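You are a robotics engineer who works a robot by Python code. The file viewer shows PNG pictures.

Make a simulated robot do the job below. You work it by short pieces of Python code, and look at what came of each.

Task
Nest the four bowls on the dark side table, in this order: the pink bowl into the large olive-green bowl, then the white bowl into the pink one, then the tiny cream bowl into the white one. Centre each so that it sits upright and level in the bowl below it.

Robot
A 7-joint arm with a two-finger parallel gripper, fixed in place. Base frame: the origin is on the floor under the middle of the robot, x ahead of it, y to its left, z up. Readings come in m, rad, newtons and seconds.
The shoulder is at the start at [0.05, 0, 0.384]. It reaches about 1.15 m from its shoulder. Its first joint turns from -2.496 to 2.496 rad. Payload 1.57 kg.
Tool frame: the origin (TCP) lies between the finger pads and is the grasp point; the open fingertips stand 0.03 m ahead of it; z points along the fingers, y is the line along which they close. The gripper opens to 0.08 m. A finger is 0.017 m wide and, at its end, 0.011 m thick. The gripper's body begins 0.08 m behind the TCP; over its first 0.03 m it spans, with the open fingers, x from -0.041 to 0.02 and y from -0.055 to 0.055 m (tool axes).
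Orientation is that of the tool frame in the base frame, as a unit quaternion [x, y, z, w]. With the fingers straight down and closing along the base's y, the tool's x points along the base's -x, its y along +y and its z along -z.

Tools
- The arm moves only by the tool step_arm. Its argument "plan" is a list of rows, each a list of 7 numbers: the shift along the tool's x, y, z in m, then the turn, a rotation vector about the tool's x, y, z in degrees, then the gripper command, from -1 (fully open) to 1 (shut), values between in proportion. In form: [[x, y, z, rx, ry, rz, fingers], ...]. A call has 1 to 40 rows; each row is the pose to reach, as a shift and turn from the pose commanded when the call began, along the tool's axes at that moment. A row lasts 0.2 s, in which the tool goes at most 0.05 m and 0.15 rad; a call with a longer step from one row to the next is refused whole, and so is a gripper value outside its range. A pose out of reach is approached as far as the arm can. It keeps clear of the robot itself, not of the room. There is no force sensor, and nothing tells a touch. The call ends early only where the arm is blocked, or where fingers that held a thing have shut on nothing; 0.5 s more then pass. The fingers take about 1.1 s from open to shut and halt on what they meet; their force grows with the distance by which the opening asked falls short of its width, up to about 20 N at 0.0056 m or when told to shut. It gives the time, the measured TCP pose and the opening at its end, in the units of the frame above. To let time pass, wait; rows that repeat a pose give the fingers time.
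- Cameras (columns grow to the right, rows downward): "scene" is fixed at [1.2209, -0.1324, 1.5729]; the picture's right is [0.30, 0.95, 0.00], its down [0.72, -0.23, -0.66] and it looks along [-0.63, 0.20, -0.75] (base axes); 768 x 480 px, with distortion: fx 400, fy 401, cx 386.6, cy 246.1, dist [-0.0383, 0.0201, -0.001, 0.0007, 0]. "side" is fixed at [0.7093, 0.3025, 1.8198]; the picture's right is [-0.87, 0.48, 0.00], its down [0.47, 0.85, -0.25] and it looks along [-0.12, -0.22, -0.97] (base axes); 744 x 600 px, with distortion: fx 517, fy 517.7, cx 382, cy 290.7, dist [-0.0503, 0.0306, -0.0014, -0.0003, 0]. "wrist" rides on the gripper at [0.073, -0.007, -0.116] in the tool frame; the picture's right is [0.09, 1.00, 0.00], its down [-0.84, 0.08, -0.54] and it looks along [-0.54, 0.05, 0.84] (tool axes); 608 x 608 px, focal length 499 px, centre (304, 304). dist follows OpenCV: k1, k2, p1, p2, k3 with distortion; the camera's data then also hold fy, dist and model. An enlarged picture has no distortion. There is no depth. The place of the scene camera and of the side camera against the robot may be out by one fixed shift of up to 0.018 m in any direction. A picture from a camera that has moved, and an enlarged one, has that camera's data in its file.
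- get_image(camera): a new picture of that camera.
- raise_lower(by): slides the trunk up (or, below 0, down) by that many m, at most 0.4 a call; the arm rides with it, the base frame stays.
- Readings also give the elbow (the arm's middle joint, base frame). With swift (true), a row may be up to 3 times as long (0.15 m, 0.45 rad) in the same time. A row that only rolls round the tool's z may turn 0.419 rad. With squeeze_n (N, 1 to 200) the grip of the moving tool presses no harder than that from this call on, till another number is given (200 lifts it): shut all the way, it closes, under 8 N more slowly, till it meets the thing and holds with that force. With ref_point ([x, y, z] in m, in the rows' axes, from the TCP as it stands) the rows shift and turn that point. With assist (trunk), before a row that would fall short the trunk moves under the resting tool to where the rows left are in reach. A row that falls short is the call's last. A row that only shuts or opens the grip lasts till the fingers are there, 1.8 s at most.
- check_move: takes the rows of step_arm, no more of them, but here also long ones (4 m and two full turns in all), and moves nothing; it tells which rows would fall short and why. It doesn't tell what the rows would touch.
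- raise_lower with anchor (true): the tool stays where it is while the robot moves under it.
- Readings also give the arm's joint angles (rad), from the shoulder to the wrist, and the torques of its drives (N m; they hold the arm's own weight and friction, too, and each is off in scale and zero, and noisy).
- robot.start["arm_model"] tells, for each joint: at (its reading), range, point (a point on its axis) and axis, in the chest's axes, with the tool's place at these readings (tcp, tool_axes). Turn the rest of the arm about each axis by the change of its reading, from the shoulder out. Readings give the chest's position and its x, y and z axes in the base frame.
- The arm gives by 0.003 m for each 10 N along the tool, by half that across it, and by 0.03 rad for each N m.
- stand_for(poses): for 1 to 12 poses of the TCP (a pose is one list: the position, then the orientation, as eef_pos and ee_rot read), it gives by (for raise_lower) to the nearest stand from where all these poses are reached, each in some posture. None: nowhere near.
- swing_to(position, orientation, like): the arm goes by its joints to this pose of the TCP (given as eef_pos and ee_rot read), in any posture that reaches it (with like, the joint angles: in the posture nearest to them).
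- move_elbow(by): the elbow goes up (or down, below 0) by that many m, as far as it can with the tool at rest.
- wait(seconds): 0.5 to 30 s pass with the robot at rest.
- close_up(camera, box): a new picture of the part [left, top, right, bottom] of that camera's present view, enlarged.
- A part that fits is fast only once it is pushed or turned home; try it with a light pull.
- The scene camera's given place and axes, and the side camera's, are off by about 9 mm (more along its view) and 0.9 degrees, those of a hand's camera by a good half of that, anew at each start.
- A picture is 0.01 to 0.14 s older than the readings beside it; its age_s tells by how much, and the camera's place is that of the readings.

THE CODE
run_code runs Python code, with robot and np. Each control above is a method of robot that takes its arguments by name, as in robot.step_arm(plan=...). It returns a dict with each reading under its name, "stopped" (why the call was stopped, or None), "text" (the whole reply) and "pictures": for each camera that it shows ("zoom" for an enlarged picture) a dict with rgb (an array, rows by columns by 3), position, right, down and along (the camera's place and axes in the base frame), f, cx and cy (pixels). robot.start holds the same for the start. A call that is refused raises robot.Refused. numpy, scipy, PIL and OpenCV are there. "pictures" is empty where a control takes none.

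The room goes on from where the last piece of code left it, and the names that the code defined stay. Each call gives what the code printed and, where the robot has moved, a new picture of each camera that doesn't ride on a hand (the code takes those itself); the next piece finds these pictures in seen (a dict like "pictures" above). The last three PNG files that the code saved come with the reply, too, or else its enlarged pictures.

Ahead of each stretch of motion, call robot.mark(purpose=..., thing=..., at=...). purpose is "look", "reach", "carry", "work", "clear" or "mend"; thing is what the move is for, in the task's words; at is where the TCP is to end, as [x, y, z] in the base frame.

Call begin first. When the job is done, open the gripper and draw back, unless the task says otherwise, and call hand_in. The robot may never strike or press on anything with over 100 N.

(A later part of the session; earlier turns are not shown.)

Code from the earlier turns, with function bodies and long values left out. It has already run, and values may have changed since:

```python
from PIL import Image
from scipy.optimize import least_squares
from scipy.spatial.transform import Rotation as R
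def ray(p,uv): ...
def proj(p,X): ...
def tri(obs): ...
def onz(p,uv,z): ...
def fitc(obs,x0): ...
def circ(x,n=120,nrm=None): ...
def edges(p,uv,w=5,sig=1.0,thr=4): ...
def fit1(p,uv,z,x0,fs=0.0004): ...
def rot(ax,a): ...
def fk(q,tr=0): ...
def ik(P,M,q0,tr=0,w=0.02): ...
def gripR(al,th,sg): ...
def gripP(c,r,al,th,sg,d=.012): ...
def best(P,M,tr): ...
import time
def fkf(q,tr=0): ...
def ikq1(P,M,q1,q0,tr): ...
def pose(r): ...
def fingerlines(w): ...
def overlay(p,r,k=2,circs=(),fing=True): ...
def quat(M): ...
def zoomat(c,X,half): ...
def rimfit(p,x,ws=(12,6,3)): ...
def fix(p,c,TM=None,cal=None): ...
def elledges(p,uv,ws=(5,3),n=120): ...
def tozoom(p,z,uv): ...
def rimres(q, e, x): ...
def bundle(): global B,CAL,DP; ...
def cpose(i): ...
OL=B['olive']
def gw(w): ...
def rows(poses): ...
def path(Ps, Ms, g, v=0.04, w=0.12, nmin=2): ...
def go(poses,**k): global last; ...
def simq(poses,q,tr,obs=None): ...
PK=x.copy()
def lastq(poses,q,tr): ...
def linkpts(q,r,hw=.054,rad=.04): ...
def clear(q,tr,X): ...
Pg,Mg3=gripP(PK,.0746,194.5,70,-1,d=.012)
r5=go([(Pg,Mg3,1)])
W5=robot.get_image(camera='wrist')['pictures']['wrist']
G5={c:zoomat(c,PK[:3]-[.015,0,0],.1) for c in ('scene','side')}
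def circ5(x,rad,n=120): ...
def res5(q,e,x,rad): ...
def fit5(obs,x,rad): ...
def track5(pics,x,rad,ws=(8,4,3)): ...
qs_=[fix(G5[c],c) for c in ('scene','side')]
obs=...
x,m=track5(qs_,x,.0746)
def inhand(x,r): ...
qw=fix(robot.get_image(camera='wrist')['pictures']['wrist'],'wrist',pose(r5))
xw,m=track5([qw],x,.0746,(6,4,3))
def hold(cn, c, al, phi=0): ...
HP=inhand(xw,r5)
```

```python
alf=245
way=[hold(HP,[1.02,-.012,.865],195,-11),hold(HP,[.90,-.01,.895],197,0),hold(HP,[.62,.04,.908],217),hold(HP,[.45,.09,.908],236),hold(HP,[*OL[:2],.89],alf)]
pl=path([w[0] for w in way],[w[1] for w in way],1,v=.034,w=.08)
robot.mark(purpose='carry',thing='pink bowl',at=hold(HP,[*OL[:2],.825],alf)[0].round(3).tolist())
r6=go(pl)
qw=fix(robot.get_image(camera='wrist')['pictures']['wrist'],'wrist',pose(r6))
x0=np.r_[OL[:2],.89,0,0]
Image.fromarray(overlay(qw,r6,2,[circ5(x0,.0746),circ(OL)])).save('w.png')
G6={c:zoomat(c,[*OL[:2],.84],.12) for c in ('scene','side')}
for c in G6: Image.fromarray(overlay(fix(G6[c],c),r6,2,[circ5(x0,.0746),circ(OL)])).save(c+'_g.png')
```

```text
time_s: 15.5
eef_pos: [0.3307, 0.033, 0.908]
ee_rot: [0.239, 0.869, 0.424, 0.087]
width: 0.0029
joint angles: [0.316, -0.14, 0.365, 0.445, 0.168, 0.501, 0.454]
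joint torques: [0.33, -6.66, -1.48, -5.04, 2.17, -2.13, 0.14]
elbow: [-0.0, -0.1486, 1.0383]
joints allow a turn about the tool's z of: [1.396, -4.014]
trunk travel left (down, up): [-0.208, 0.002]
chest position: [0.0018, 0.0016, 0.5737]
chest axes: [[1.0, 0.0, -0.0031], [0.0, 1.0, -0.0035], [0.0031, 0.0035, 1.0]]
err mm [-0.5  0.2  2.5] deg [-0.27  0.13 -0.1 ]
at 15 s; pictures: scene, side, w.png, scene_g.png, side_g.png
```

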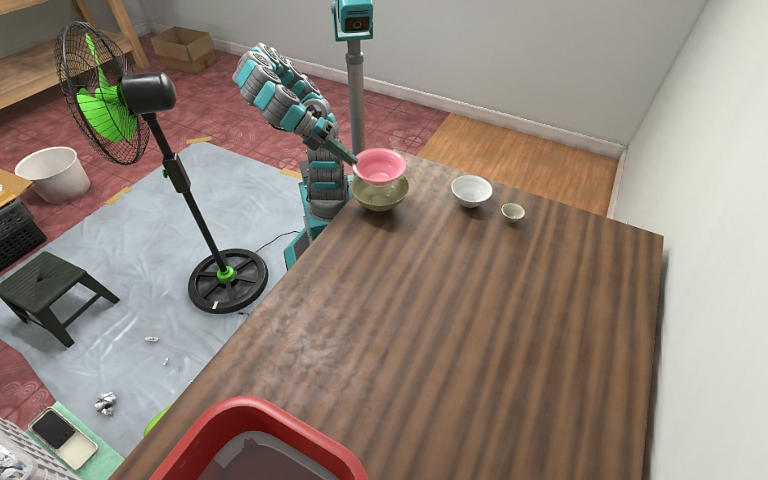

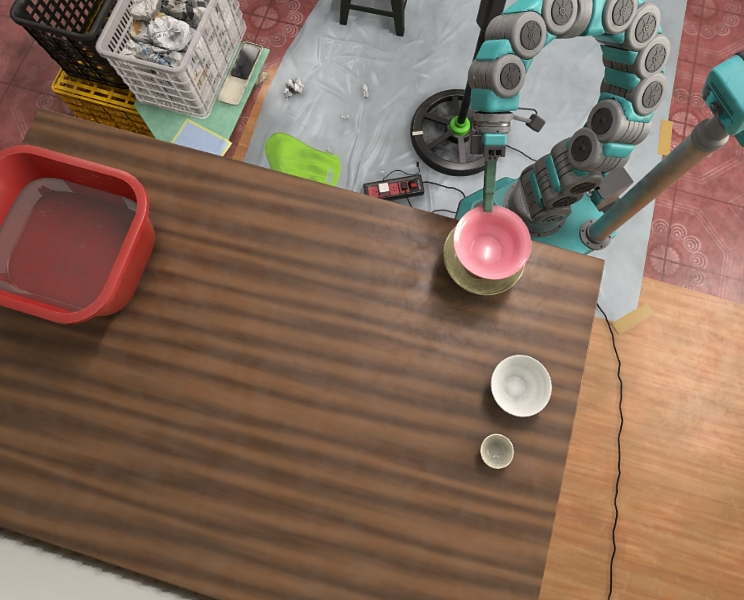

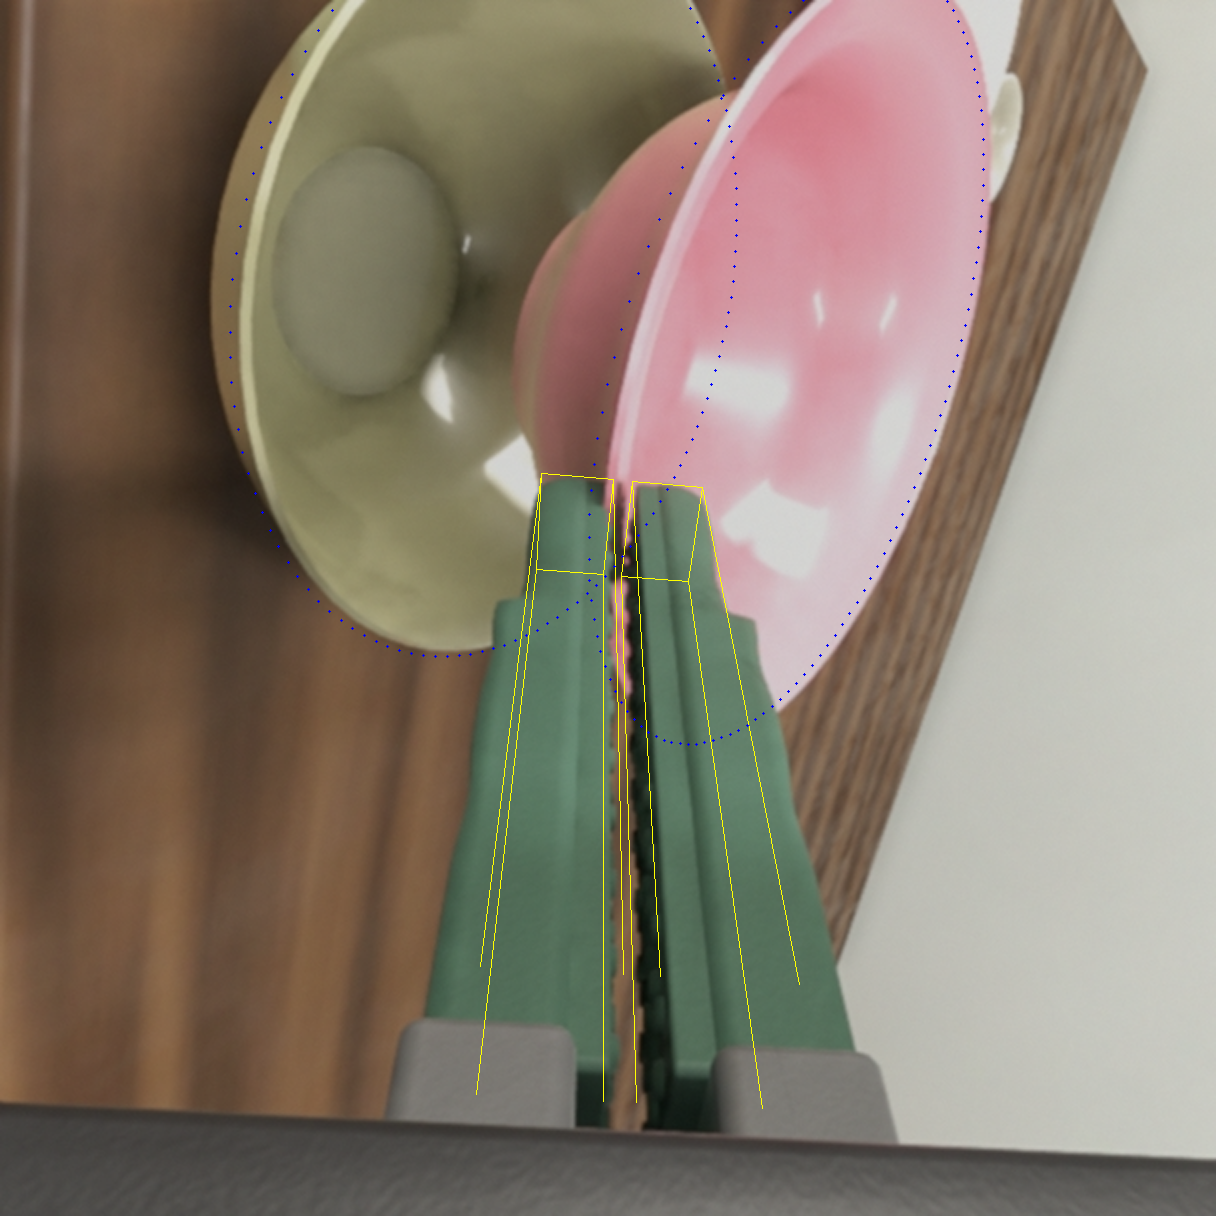

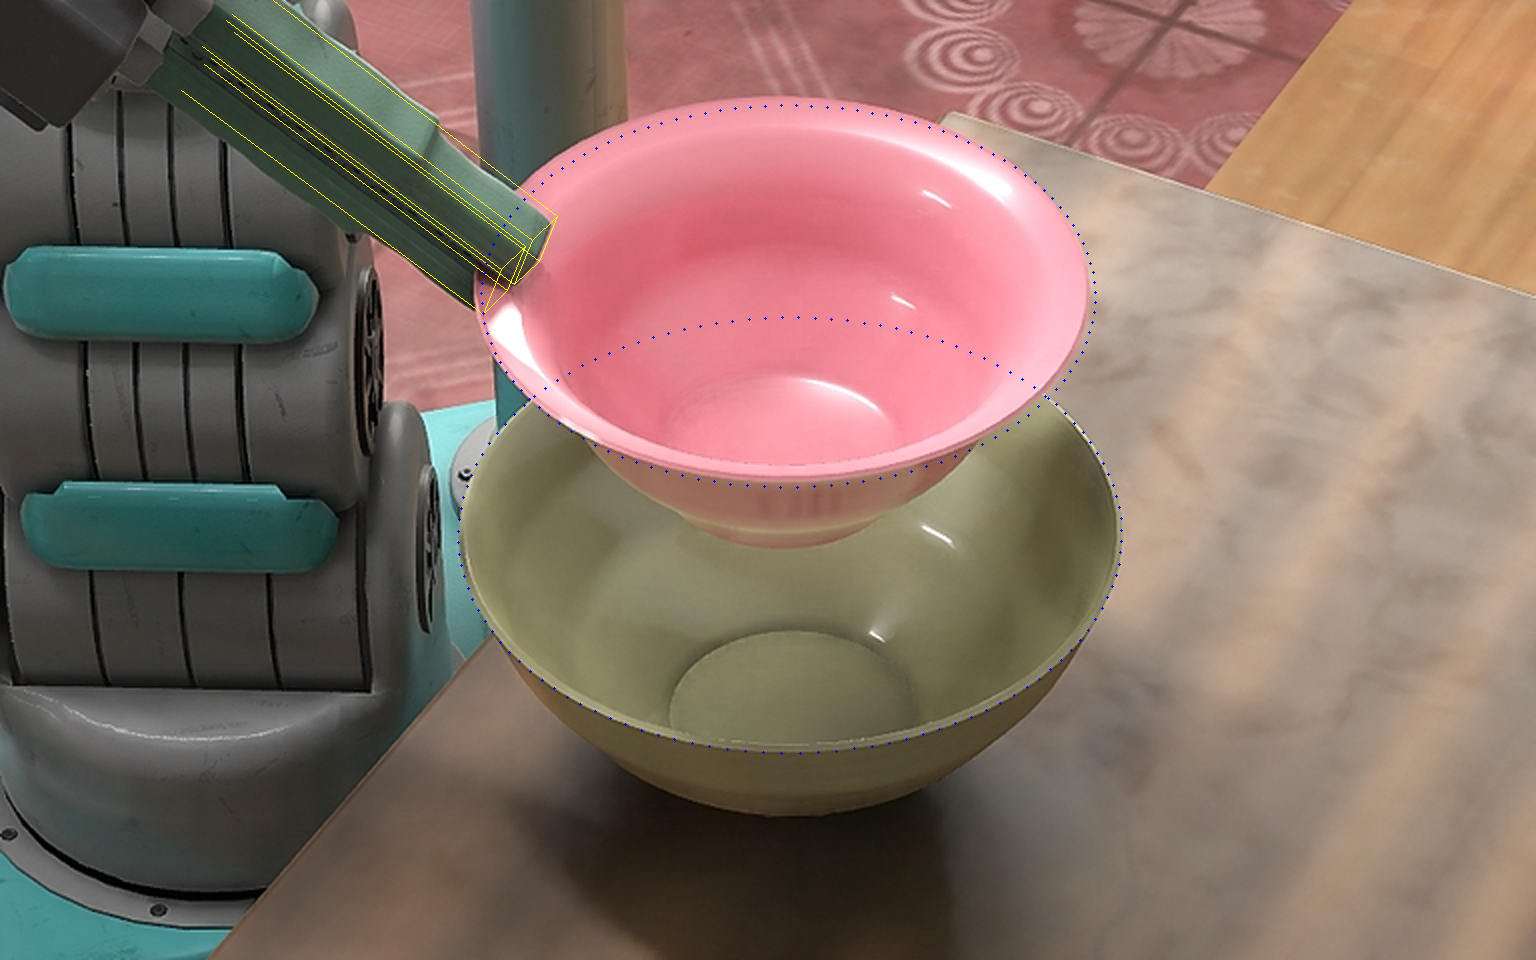

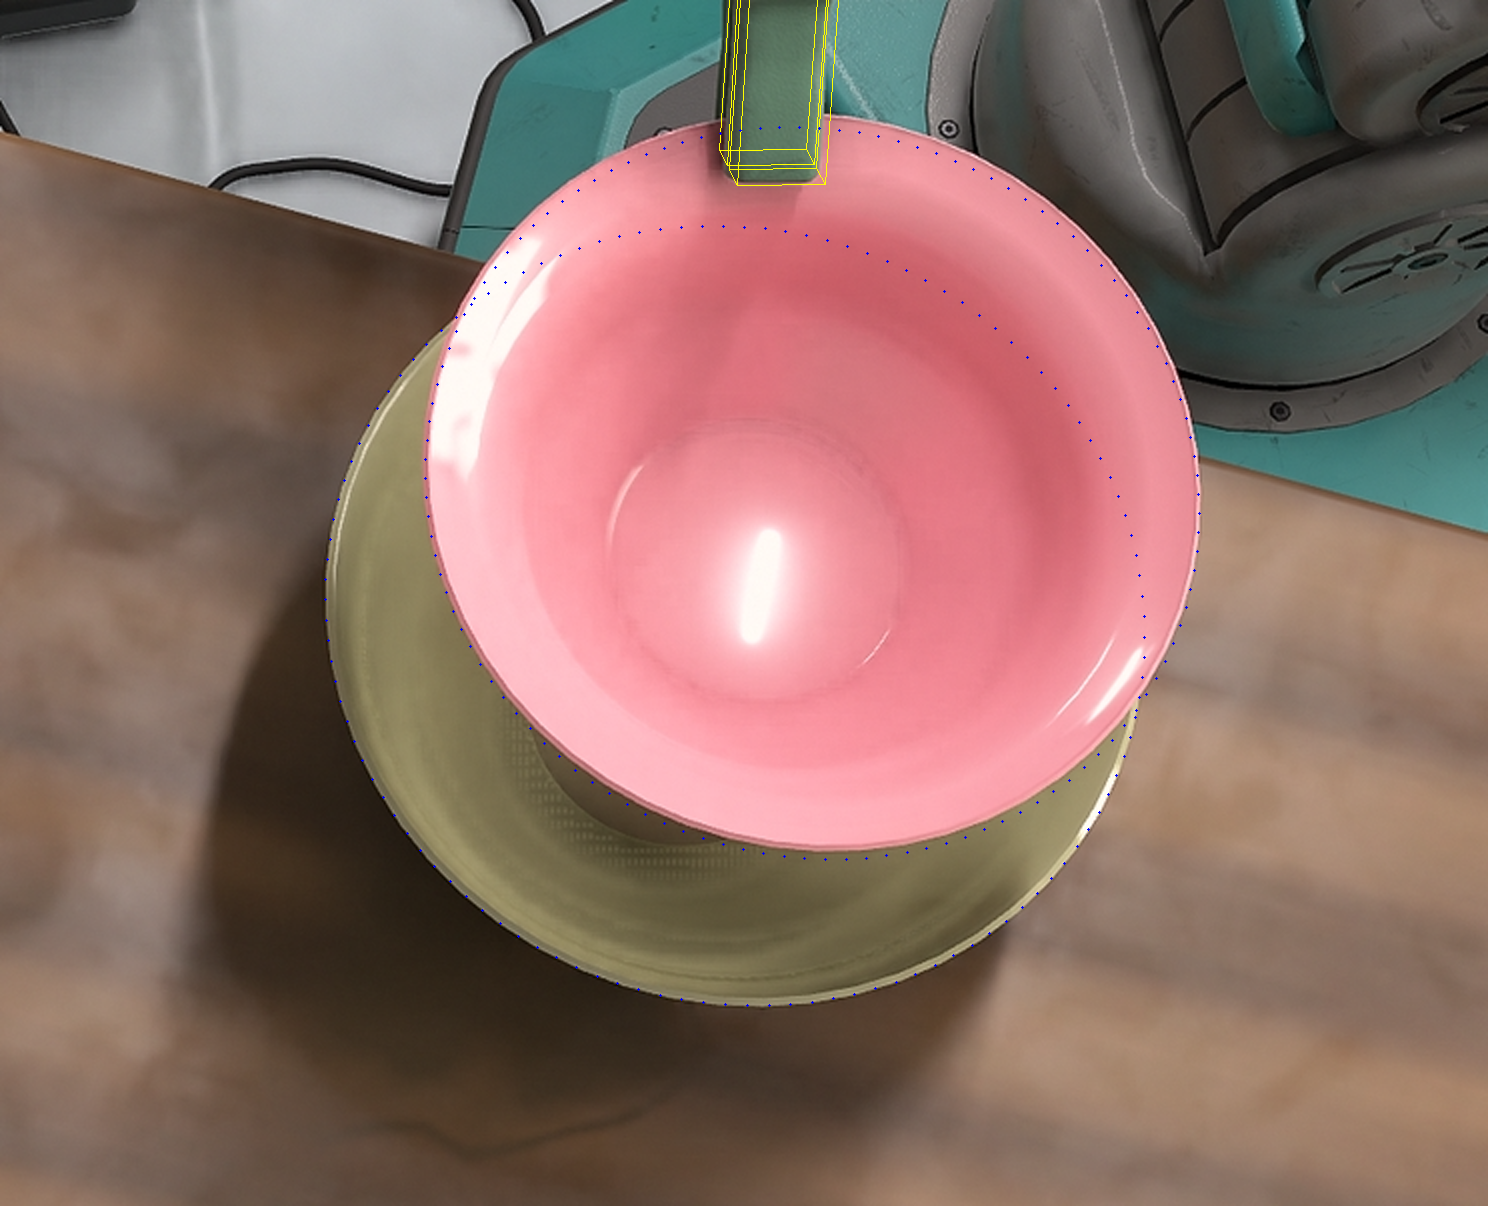

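```python
qs_=[fix(G6[c],c) for c in G6];x6,m=track5(qs_,x0+[0,0,.003,0,0],.0746,(5,3,3));print(x6,m,inhand(x6,r6))
OIN=np.array([(84.8,-1),(82.2,0.3),(78.6,-8),(74.6,-16),(70,-24),(65,-32),(59.5,-40),(52.7,-48),(43.5,-56),(32.6,-64.5)])
POUT=np.array([(74.8,-.7),(62.8,-9.8),(59,-15),(55.6,-24),(53.4,-30),(49.7,-36),(44.3,-42),(33.4,-54),(30.5,-58)])
def sim2d(OIN,POUT,th0,dep,w0,par,com=-32,rg=43,T=.9,dt=1e-4):
    # par: s, phi, wf, mu, margin
    s_,ph,wf,mu,mg=par.T;N=len(par);ph=np.radians(ph)
    O=np.vstack([OIN*[-1,1],OIN[::-1]]);O=O[:,0]+1j*O[:,1]
    Pb=np.vstack([POUT,(POUT*[-1,1])[::-1]]);Pb=Pb[:,0]+1j*(Pb[:,1]-com)
    th=np.radians(th0)-ph;u=np.sin(th)+1j*np.cos(th);n=np.cos(th)-1j*np.sin(th)
    dot=lambda a,b:(a*np.conj(b)).real
    a=ph.copy();c=-s_+1j*com*np.exp(1j*a);tip=c+Pb[0]*np.exp(1j*a)-dep*u
    # lift till the opened outer finger clears the lower bowl
    L=np.linspace(0,25,100);F=tip[:,None]+((wf-w0)/2+11+mg)[:,None]*n[:,None]+L*u[:,None]
    h=(np.interp(F.real,O.real,O.imag,right=-99)-F.imag).max(1)
    V=c[:,None]+Pb*np.exp(1j*a)[:,None];h=np.maximum(h,(np.interp(V.real,O.real,O.imag,left=-99)-V.imag).max(1))
    c=c+1j*h;tip0=tip+1j*h;v=0*c;om=0*a;K=3e5;D=400;vmax=0*a
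    def force(p,nn,pen,vo,m_):
        vr=v[:,None]+1j*om[:,None]*(p-c[:,None])-vo;fn=np.where(pen>0,np.maximum(K*pen-D*dot(vr,nn),0),0)
        ft=-np.clip(dot(vr,1j*nn)*1500,-m_*fn,m_*fn);f=(fn+1j*ft)*nn
        return f.sum(1),(np.conj(p-c[:,None])*f).imag.sum(1)
    On=1j*np.diff(O)/abs(np.diff(O))
    for i in range(int(T/dt)):
        t=i*dt;op=np.minimum(36*t,(wf-w0)/2);bk=max(0,t-.35)*70
        vf=(36*(36*t<(wf-w0)/2)*n+70*(t>.35)*u)[:,None];tip=tip0+op*n+bk*u
        V=c[:,None]+Pb*np.exp(1j*a)[:,None]
        k=np.clip(np.searchsorted(O.real,V.real)-1,0,len(On)-1);pen=-dot(V-O[k],On[k]);f,tq=force(V,On[k],pen,0,mu[:,None])
        e=V[:,:1];al=dot(e-tip[:,None],u[:,None]);pen=dot(e-tip[:,None],n[:,None])
        f2,t2=force(e,-n[:,None],np.where((al>0)&(pen<1),pen,0),vf,.8);f+=f2;tq+=t2
        f2,t2=force(e,n[:,None],np.where(al>0,-pen-2*op[:,None],0),0,.8);f+=f2;tq+=t2
        for p,i0,vo,m_ in ((tip[:,None],0,vf,.8),(O[1]+0*e,len(Pb)-2,0,mu[:,None])):
            d=V[:,i0+1:i0+2]-V[:,i0:i0+1];l=abs(d);d=d/l;al=dot(p-V[:,i0:i0+1],d);nn=-1j*d;pen=dot(p-V[:,i0:i0+1],nn)
            f2,t2=force(p,nn,np.where((al>0)&(al<l)&(pen<1),pen,0),vo,m_);f+=f2;tq+=t2
        v=v+(f-9810j)*dt;om=om+tq/rg**2*dt;c=c+v*dt;a=a+om*dt;vmax=np.maximum(vmax,abs(v))
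    rim=c-1j*com*np.exp(1j*a)
    return h,np.degrees(a),rim,vmax
import itertools
par=np.array(list(itertools.product((0,3,6,9,12),(-8,-4,0,4),(7,12.5),(.25,.5,.9),(1,))),float)
t=time.time();h,a,rim,vm=sim2d(OIN,POUT,52.8,8,3,par);print(time.time()-t)
for i in range(0,len(par),3): print(par[i,:3],'h',h[i].round(1),'tilt',a[i:i+3].round(1),'x',rim[i:i+3].real.round(1),'v',vm[i+1].round())
```

```text
[ 0.36879458  0.11226149  0.89246625 -0.00410809 -0.00178549] 0.3186641834004757 (array([0.00482203, 0.04261455, 0.07833024]), array([ 0.05504933,  0.78033148, -0.62293848]))
4.0539329051971436
[ 0. -8.  7.] h 22.8 tilt [ 0.   4.1 -0. ] x [1.1 3.6 1.8] v 570.0
[ 0.  -8.  12.5] h 26.0 tilt [ 0. -0. -0.] x [ 0.2 -1.4 -2. ] v 604.0
[ 0. -4.  7.] h 17.8 tilt [0.  3.8 0.2] x [1.1 3.5 2.2] v 515.0
[ 0.  -4.  12.5] h 21.1 tilt [ 0.   0.7 -0. ] x [1.2 2.4 2.1] v 552.0
[0. 0. 7.] h 12.8 tilt [0.  3.4 2.2] x [1.1 3.4 2.9] v 451.0
[ 0.   0.  12.5] h 16.4 tilt [0.  2.8 2.2] x [1.4 3.1 2.9] v 494.0
[0. 4. 7.] h 7.7 tilt [0.  3.  3.1] x [1.3 3.2 3.2] v 384.0
[ 0.   4.  12.5] h 11.4 tilt [0.  3.5 3.6] x [1.2 3.4 3.4] v 422.0
[ 3. -8.  7.] h 21.1 tilt [-0.  -1.9 -3.1] x [ 1.6 -2.8 -3.2] v 516.0
[ 3.  -8.  12.5] h 24.2 tilt [ 0.  -2.1 -3.2] x [-0.8 -2.9 -3.3] v 554.0
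[ 3. -4.  7.] h 15.9 tilt [0.  4.2 3.8] x [1.1 3.6 3.5] v 446.0
[ 3.  -4.  12.5] h 19.2 tilt [0.  4.  0.1] x [1.1 3.6 2.2] v 484.0
[3. 0. 7.] h 10.6 tilt [0.  3.9 3.6] x [1.1 3.5 3.4] v 380.0
[ 3.   0.  12.5] h 14.1 tilt [0.  3.8 2.6] x [1.1 3.5 3.1] v 414.0
[3. 4. 7.] h 5.1 tilt [0.  3.7 3.3] x [1.2 3.5 3.3] v 278.0
[ 3.   4.  12.5] h 8.8 tilt [0.  3.3 3.2] x [1.2 3.3 3.3] v 326.0
[ 6. -8.  7.] h 19.4 tilt [ 0.  -2.6 -5.6] x [ 1.1 -3.1 -4.2] v 483.0
[ 6.  -8.  12.5] h 22.6 tilt [ 0.  -4.  -5.7] x [ 1.1 -3.6 -4.2] v 522.0
[ 6. -4.  7.] h 14.0 tilt [ 0.   3.8 -4.3] x [ 1.1  3.5 -3.7] v 401.0
[ 6.  -4.  12.5] h 17.3 tilt [ 0.  -0.9 -4.5] x [ 1.1 -2.4 -3.8] v 436.0
[6. 0. 7.] h 8.3 tilt [0.  4.2 3.9] x [1.1 3.7 3.5] v 280.0
[ 6.   0.  12.5] h 11.8 tilt [ 0.   4.  -2.6] x [ 1.1  3.6 -3.1] v 323.0
[6. 4. 7.] h 2.5 tilt [0.  4.  3.7] x [1.1 3.6 3.5] v 133.0
[ 6.   4.  12.5] h 6.2 tilt [0.  3.8 3.5] x [1.1 3.5 3.4] v 182.0
[ 9. -8.  7.] h 17.8 tilt [-0.   4.2 -7.6] x [ 1.1  3.7 -5.1] v 447.0
[ 9.  -8.  12.5] h 20.9 tilt [-0.  -2.8 -7.6] x [ 1.1 -3.1 -5.1] v 488.0
[ 9. -4.  7.] h 12.0 tilt [-0.   4.1 -6.3] x [ 1.1  3.6 -4.5] v 354.0
[ 9.  -4.  12.5] h 15.3 tilt [ 0.   4.  -6.5] x [ 1.1  3.6 -4.6] v 392.0
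[9. 0. 7.] h 6.1 tilt [-0.   4.1 -4.9] x [ 1.1  3.6 -3.9] v 193.0
[ 9.   0.  12.5] h 9.5 tilt [ 0.   4.  -5.3] x [ 1.1  3.6 -4.1] v 259.0
[9. 4. 7.] h 5.5 tilt [-0.  -5.8 -4.9] x [-0.2 -4.3 -4. ] v 236.0
[ 9.   4.  12.5] h 5.5 tilt [-0.  -5.5 -5. ] x [-1.  -4.2 -4. ] v 224.0
[12. -8.  7.] h 16.0 tilt [ -0.    4.5 -10.2] x [ 1.1  3.8 -5.9] v 418.0
[12.  -8.  12.5] h 19.1 tilt [ -0.    4.3 -10. ] x [ 1.1  3.7 -5.8] v 449.0
[12. -4.  7.] h 10.0 tilt [ 0.   4.4 -8.7] x [ 1.1  3.7 -5.4] v 298.0
[12.  -4.  12.5] h 13.3 tilt [ 0.   4.2 -8.7] x [ 1.1  3.7 -5.4] v 342.0
[12.  0.  7.] h 3.8 tilt [ 0.   4.3 -6.9] x [ 1.1  3.7 -4.7] v 132.0
[12.   0.  12.5] h 7.2 tilt [ 0.   4.2 -7.5] x [ 1.1  3.7 -5. ] v 168.0
[12.  4.  7.] h -0.0 tilt [-39.9 -48.6 -29.8] x [-8.5 -9.7 -8.2] v 873.0
[12.   4.  12.5] h 0.8 tilt [-46.6 -30.9 -21.7] x [-9.1 -8.2 -8.1] v 688.0
at 15 s; pictures: none, as the robot has not moved
```

```python
def ev(al): return np.array([np.cos(np.radians(al)),np.sin(np.radians(al)),0])
tgt=OL[:3]-.005*ev(alf)+[0,0,.0085]
Pr,Mr=hold(HP,tgt+[.0007,.0018,-.001],alf,3)
robot.mark(purpose='carry',thing='pink bowl',at=Pr.round(3).tolist())
r7=go(path([Pr],[Mr],1,v=.016))
G7={c:fix(zoomat(c,[*OL[:2],.815],.11),c) for c in ('scene','side')}
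x7,m=track5(list(G7.values()),np.r_[tgt,np.radians(3)*np.cross(ev(alf),[0,0,1])[:2]],.0746,(5,3,2));print(x7,m,'off',(x7[:3]-tgt).round(4),(x7[:3]-OL[:3])@ev(alf),(x7[:3]-OL[:3])@ev(alf+90))
for c in G7: Image.fromarray(overlay(G7[c],r7,2,[circ5(x7,.0746),circ(OL)])).save(c+'_g.png')
qw=fix(robot.get_image(camera='wrist')['pictures']['wrist'],'wrist',pose(r7))
Image.fromarray(overlay(qw,r7,2,[circ5(x7,.0746),circ(OL)])).save('w.png')
```

```text
time_s: 17.2
eef_pos: [0.3358, 0.0396, 0.8436]
ee_rot: [0.239, 0.88, 0.403, 0.083]
width: 0.0031
joint angles: [0.396, -0.14, 0.394, 0.503, 0.087, 0.45, 0.389]
joint torques: [0.48, -6.24, -1.06, -6.69, 2.14, -0.98, 0.13]
elbow: [0.0018, -0.1507, 1.0193]
joints allow a turn about the tool's z of: [1.396, -3.84]
trunk travel left (down, up): [-0.208, 0.002]
chest position: [0.0018, 0.0016, 0.5737]
chest axes: [[1.0, 0.0, -0.0032], [0.0, 1.0, -0.0035], [0.0032, 0.0035, 1.0]]
err mm [ 1.4 -0.3  0.7] deg [-0.06 -0.05  0.18]
[ 0.37199865  0.11902787  0.8246516  -0.05565419  0.03474235] 0.3816894839182219 off [0.0002 0.0004 0.001 ] -0.005432906224595073 -1.2880560834705364e-05
at 17 s; pictures: scene, side, scene_g.png, side_g.png, w.png
```

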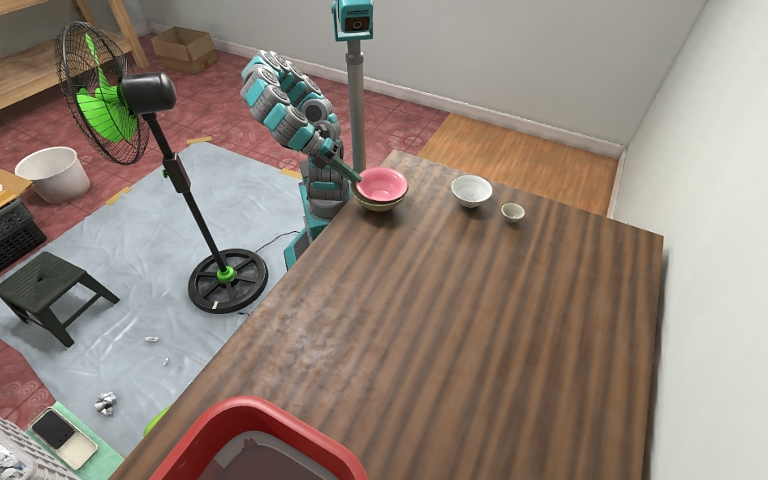

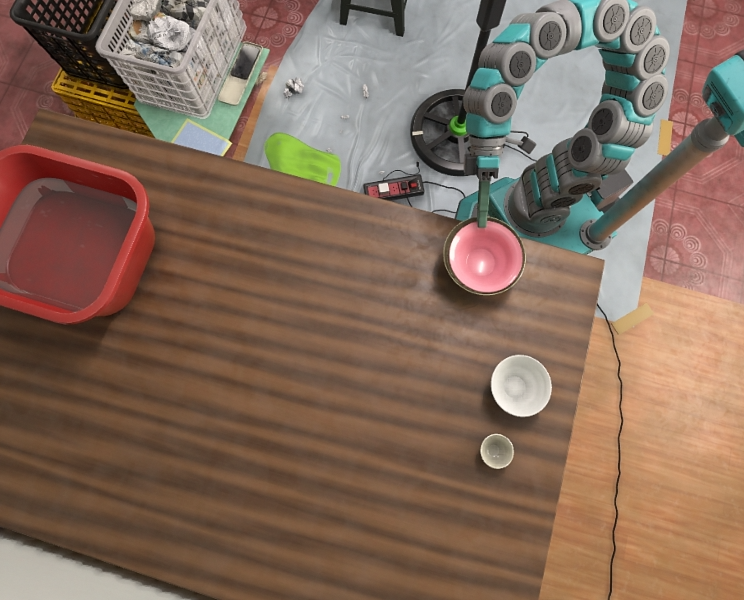

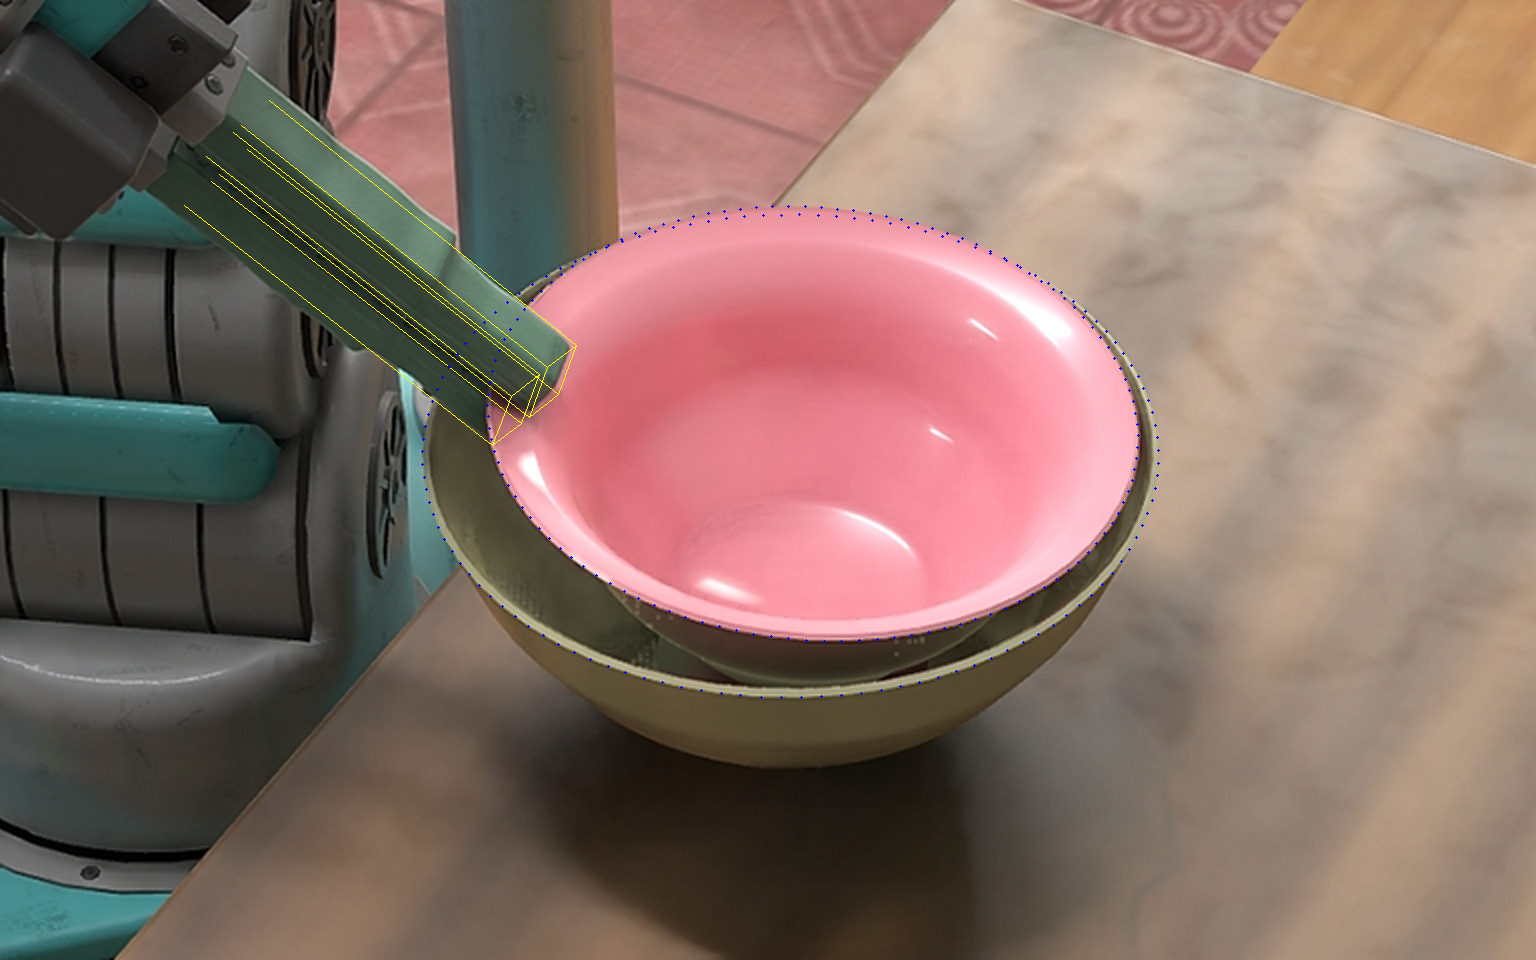

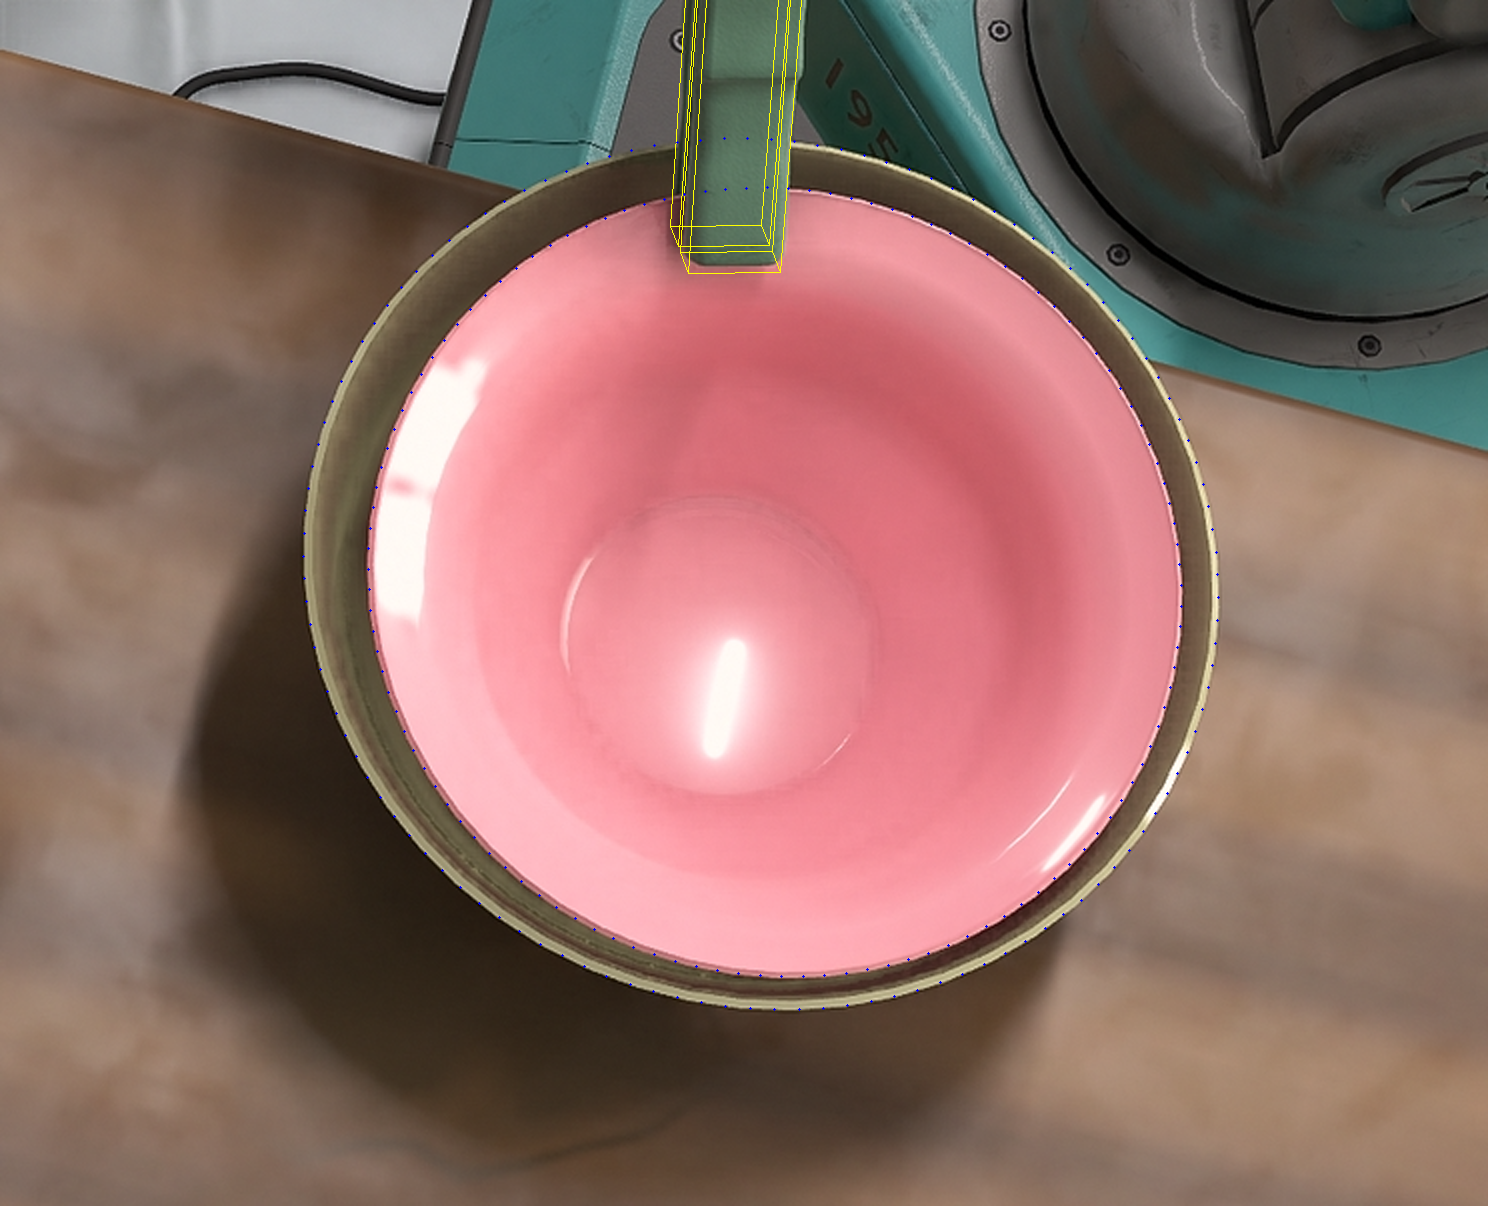

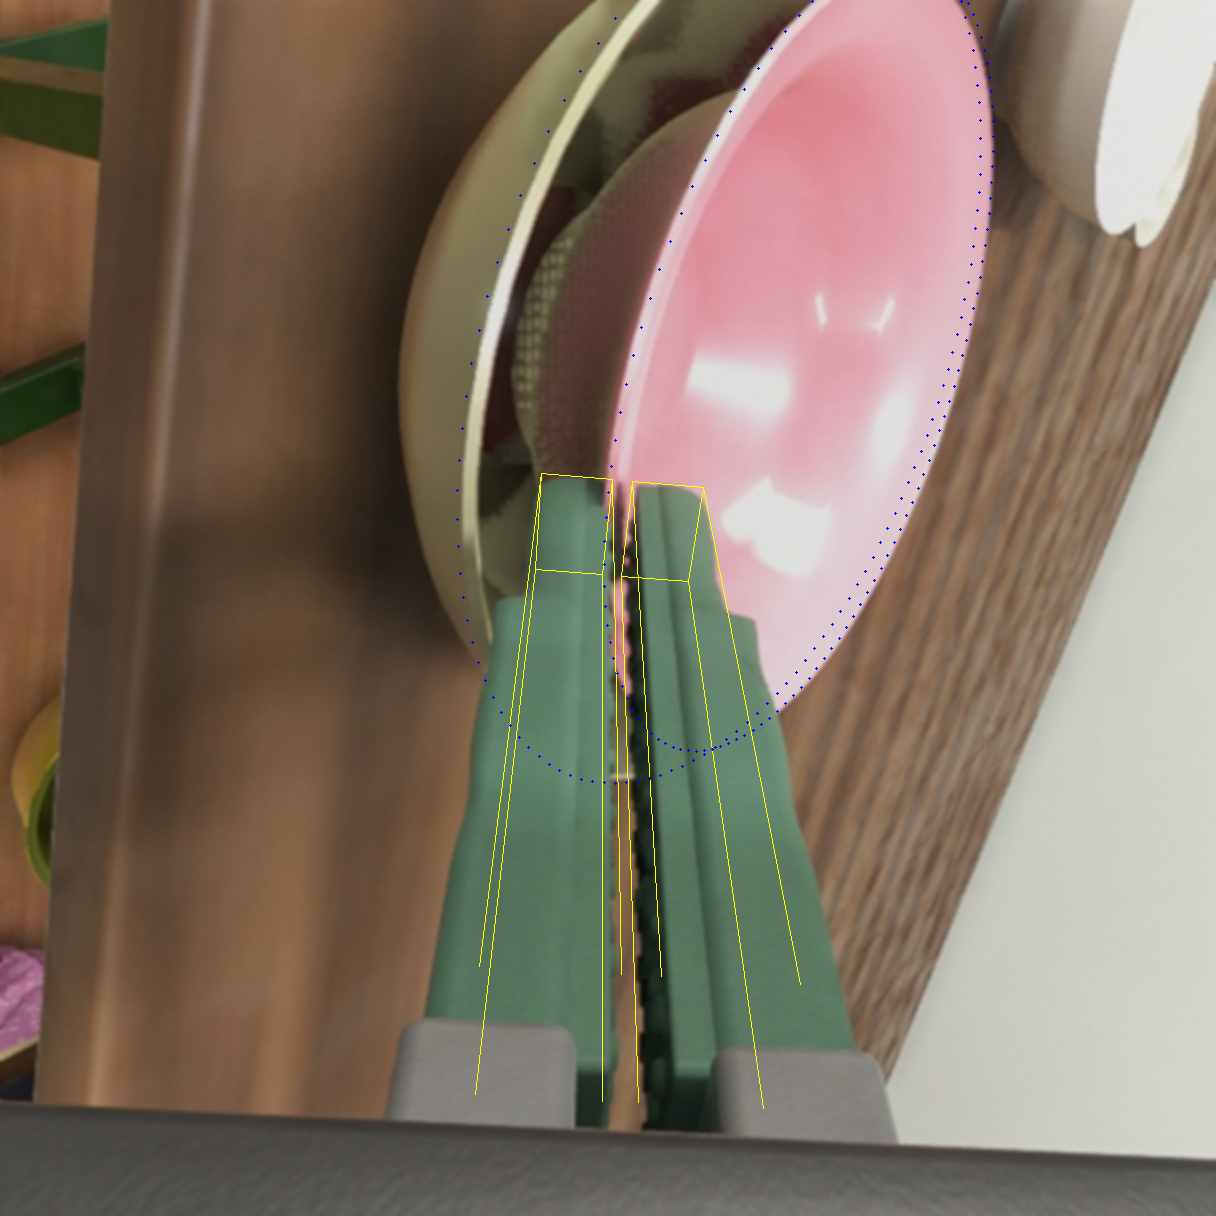

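```python
Pb_=Pr-Mr[:,2]*.022
robot.mark(purpose='clear',thing='pink bowl',at=Pb_.round(3).tolist())
r8=go([(Pr,Mr,gw(.0135))])
def look(r,x,rad,ws=(14,8,4,2),half=.11,k=1):
    G={c:fix(zoomat(c,[*OL[:2],.812],half),c) for c in ('scene','side')}
    x,m=track5(list(G.values()),np.array(x,float),rad,ws);n=R.from_rotvec([x[3],x[4],0]).apply([0,0,1.])
    print(x.round(4),'res',round(m,2),'off mm',((x[:3]-OL[:3])*1000).round(1),'tilt',np.degrees(np.linalg.norm(x[3:])).round(1),'high side az',np.degrees(np.arctan2(-n[1],-n[0])).round()%360)
    for c in G: Image.fromarray(overlay(G[c],r,k,[circ5(x,rad),circ(OL)],False)).save(c+'_g.png')
    qw=fix(robot.get_image(camera='wrist')['pictures']['wrist'],'wrist',pose(r))
    Image.fromarray(overlay(qw,r,k,[circ5(x,rad),circ(OL)],False)).save('w.png');G['wrist']=qw
    return x,G
x8,G8=look(r8,np.r_[OL[:2],.817,-.1,.05],.0746)
```

```text
time_s: 18.1
eef_pos: [0.3355, 0.0394, 0.8439]
ee_rot: [0.238, 0.88, 0.402, 0.083]
width: 0.0132
joint angles: [0.394, -0.14, 0.393, 0.501, 0.089, 0.452, 0.391]
joint torques: [0.5, -3.67, -1.37, -3.15, 1.75, -0.49, 0.09]
elbow: [0.0048, -0.1467, 1.0243]
joints allow a turn about the tool's z of: [1.396, -3.84]
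trunk travel left (down, up): [-0.208, 0.002]
chest position: [0.0017, 0.0015, 0.5737]
chest axes: [[1.0, -0.0001, -0.003], [0.0, 1.0, -0.0034], [0.003, 0.0034, 1.0]]
err mm [ 1.1 -0.5  1. ] deg [-0.17 -0.07  0.28]
[ 0.3708  0.1159  0.8178 -0.0825  0.0481] res 0.3 off mm [1.1 1.8 2.6] tilt 5.5 high side az 240.0
at 18 s; pictures: scene, side, scene_g.png, side_g.png, w.png
```

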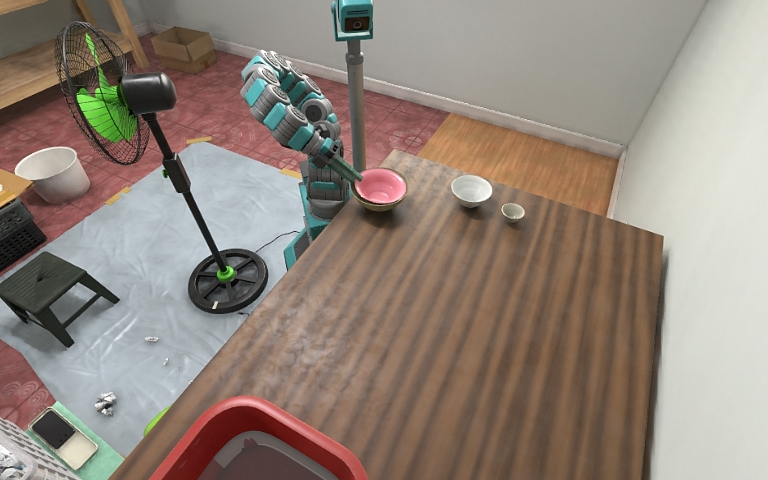

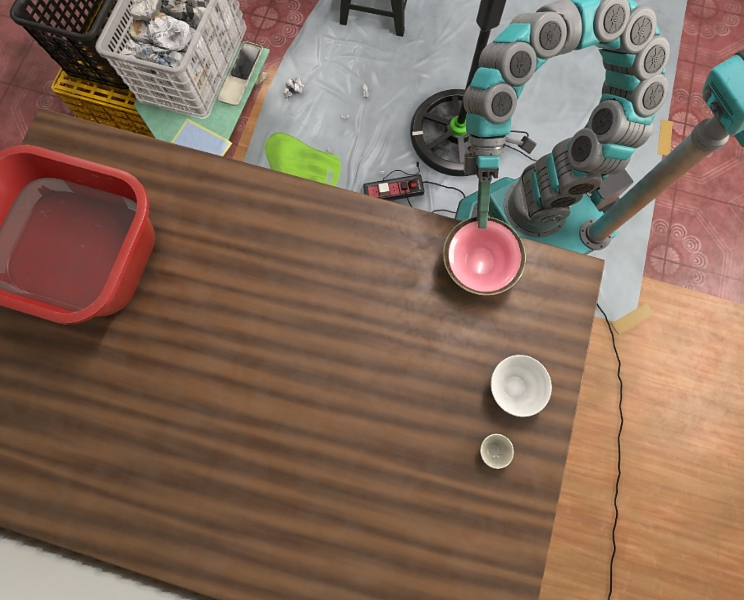

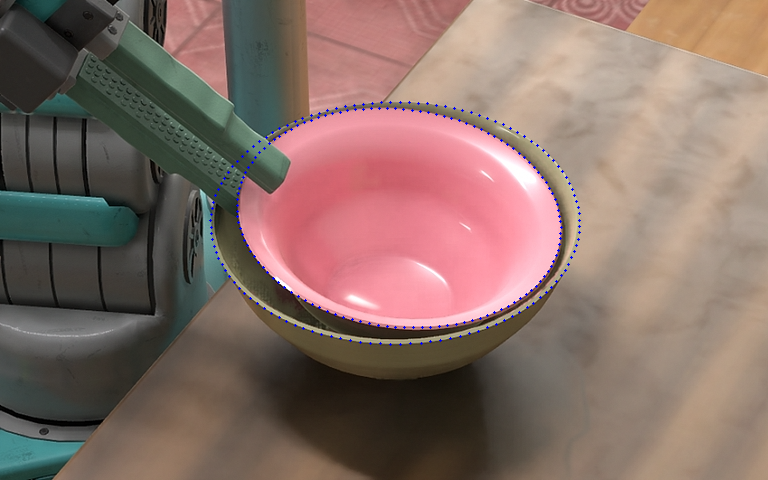

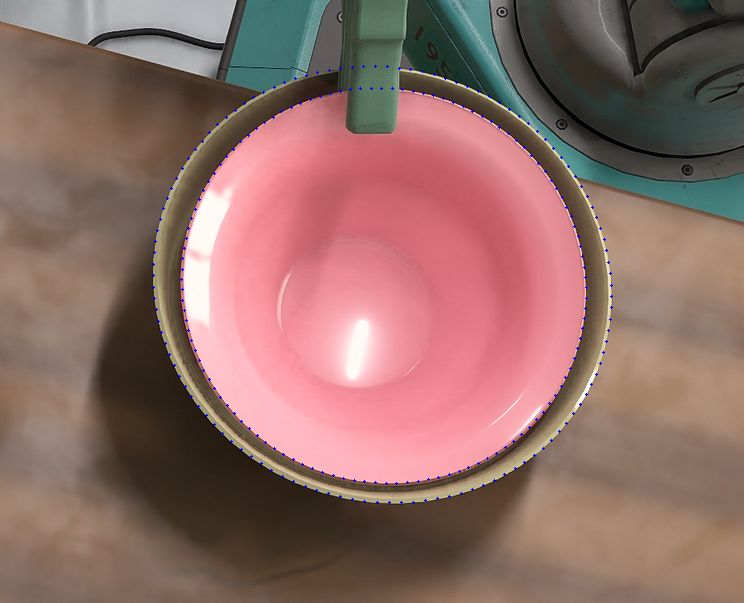

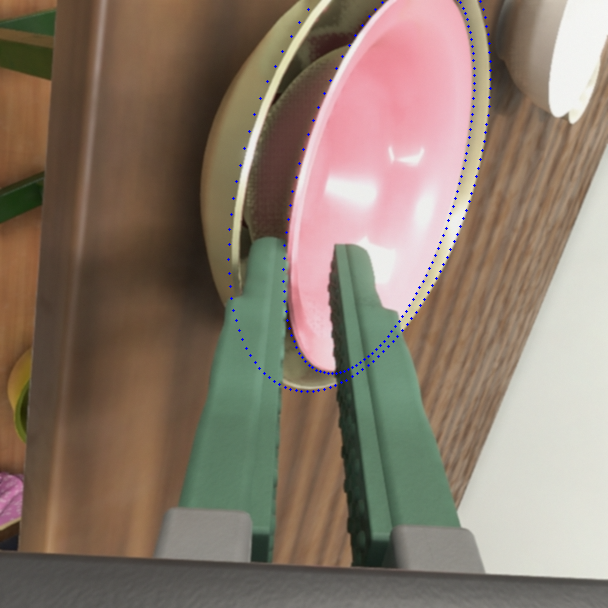

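```python
def pivot(P,M,pt,dth,al,shift):
    # steepen by dth deg about tool point pt, then shift
    Q=P+M@pt;dR=R.from_rotvec(np.radians(dth)*np.cross(ev(al),[0,0,1])).as_matrix();N=dR@M
    return Q-N@pt+shift,N
pt=np.array([0,-.0066,.024]);up=lambda d,a:d*(ev(alf)*np.sin(np.radians(a))+np.array([0,0,np.cos(np.radians(a))]))
way=[pivot(Pr,Mr,pt,12,alf,up(.003,25)),pivot(Pr,Mr,pt,19,alf,up(.014,25)),pivot(Pr,Mr,pt,22,alf,up(.028,15))]
pl=path([w[0] for w in way],[w[1] for w in way],gw(.0135),v=.012,w=.09)
for P,M,g in [(Pr,Mr,0)]+pl:
    Q=P+M@[0,-.0176,.03]-OL[:3];print(round(Q@ev(alf)*1000,1),round(Q[2]*1000,1),np.degrees(np.arccos(-M[2,2])).round(1))
print(lastq(pl,r8['joint angles'],.104))
robot.mark(purpose='clear',thing='pink bowl',at=way[-1][0].round(3).tolist())
r9=go(pl)
x9,G9=look(r9,np.r_[OL[:2],.811,0,0],.0746,k=2)
```

```text
71.2 -5.3 48.6
71.3 -5.5 46.5
72.3 -4.6 42.2
74.5 -2.3 37.5
78.3 3.1 32.8
81.5 12.6 28.8
82.4 20.0 27.3
82.8 23.7 26.6
(array([ 0.15, -0.12,  0.12,  0.41,  0.21,  0.56,  0.48]), np.float64(0.0), array([0.166, 0.162]))
time_s: 20.1
eef_pos: [0.3339, 0.0422, 0.8732]
ee_rot: [0.254, 0.939, 0.225, 0.053]
width: 0.013
joint angles: [0.147, -0.119, 0.126, 0.414, 0.194, 0.552, 0.483]
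joint torques: [0.77, -4.19, -0.5, -5.13, 0.88, -0.13, 0.08]
elbow: [0.038, -0.0604, 1.091]
joints allow a turn about the tool's z of: [0.698, -4.538]
trunk travel left (down, up): [-0.208, 0.002]
chest position: [0.0019, 0.0017, 0.5737]
chest axes: [[1.0, 0.0, -0.0032], [0.0, 1.0, -0.0037], [0.0032, 0.0037, 1.0]]
err mm [-1.1  0.9 -0.3] deg [ 0.07 -0.11  0.  ]
[ 0.3691  0.1158  0.8083  0.0007 -0.0122] res 0.47 off mm [-0.6  1.7 -6.8] tilt 0.7 high side az 3.0
at 20 s; pictures: scene, side, scene_g.png, side_g.png, w.png
```

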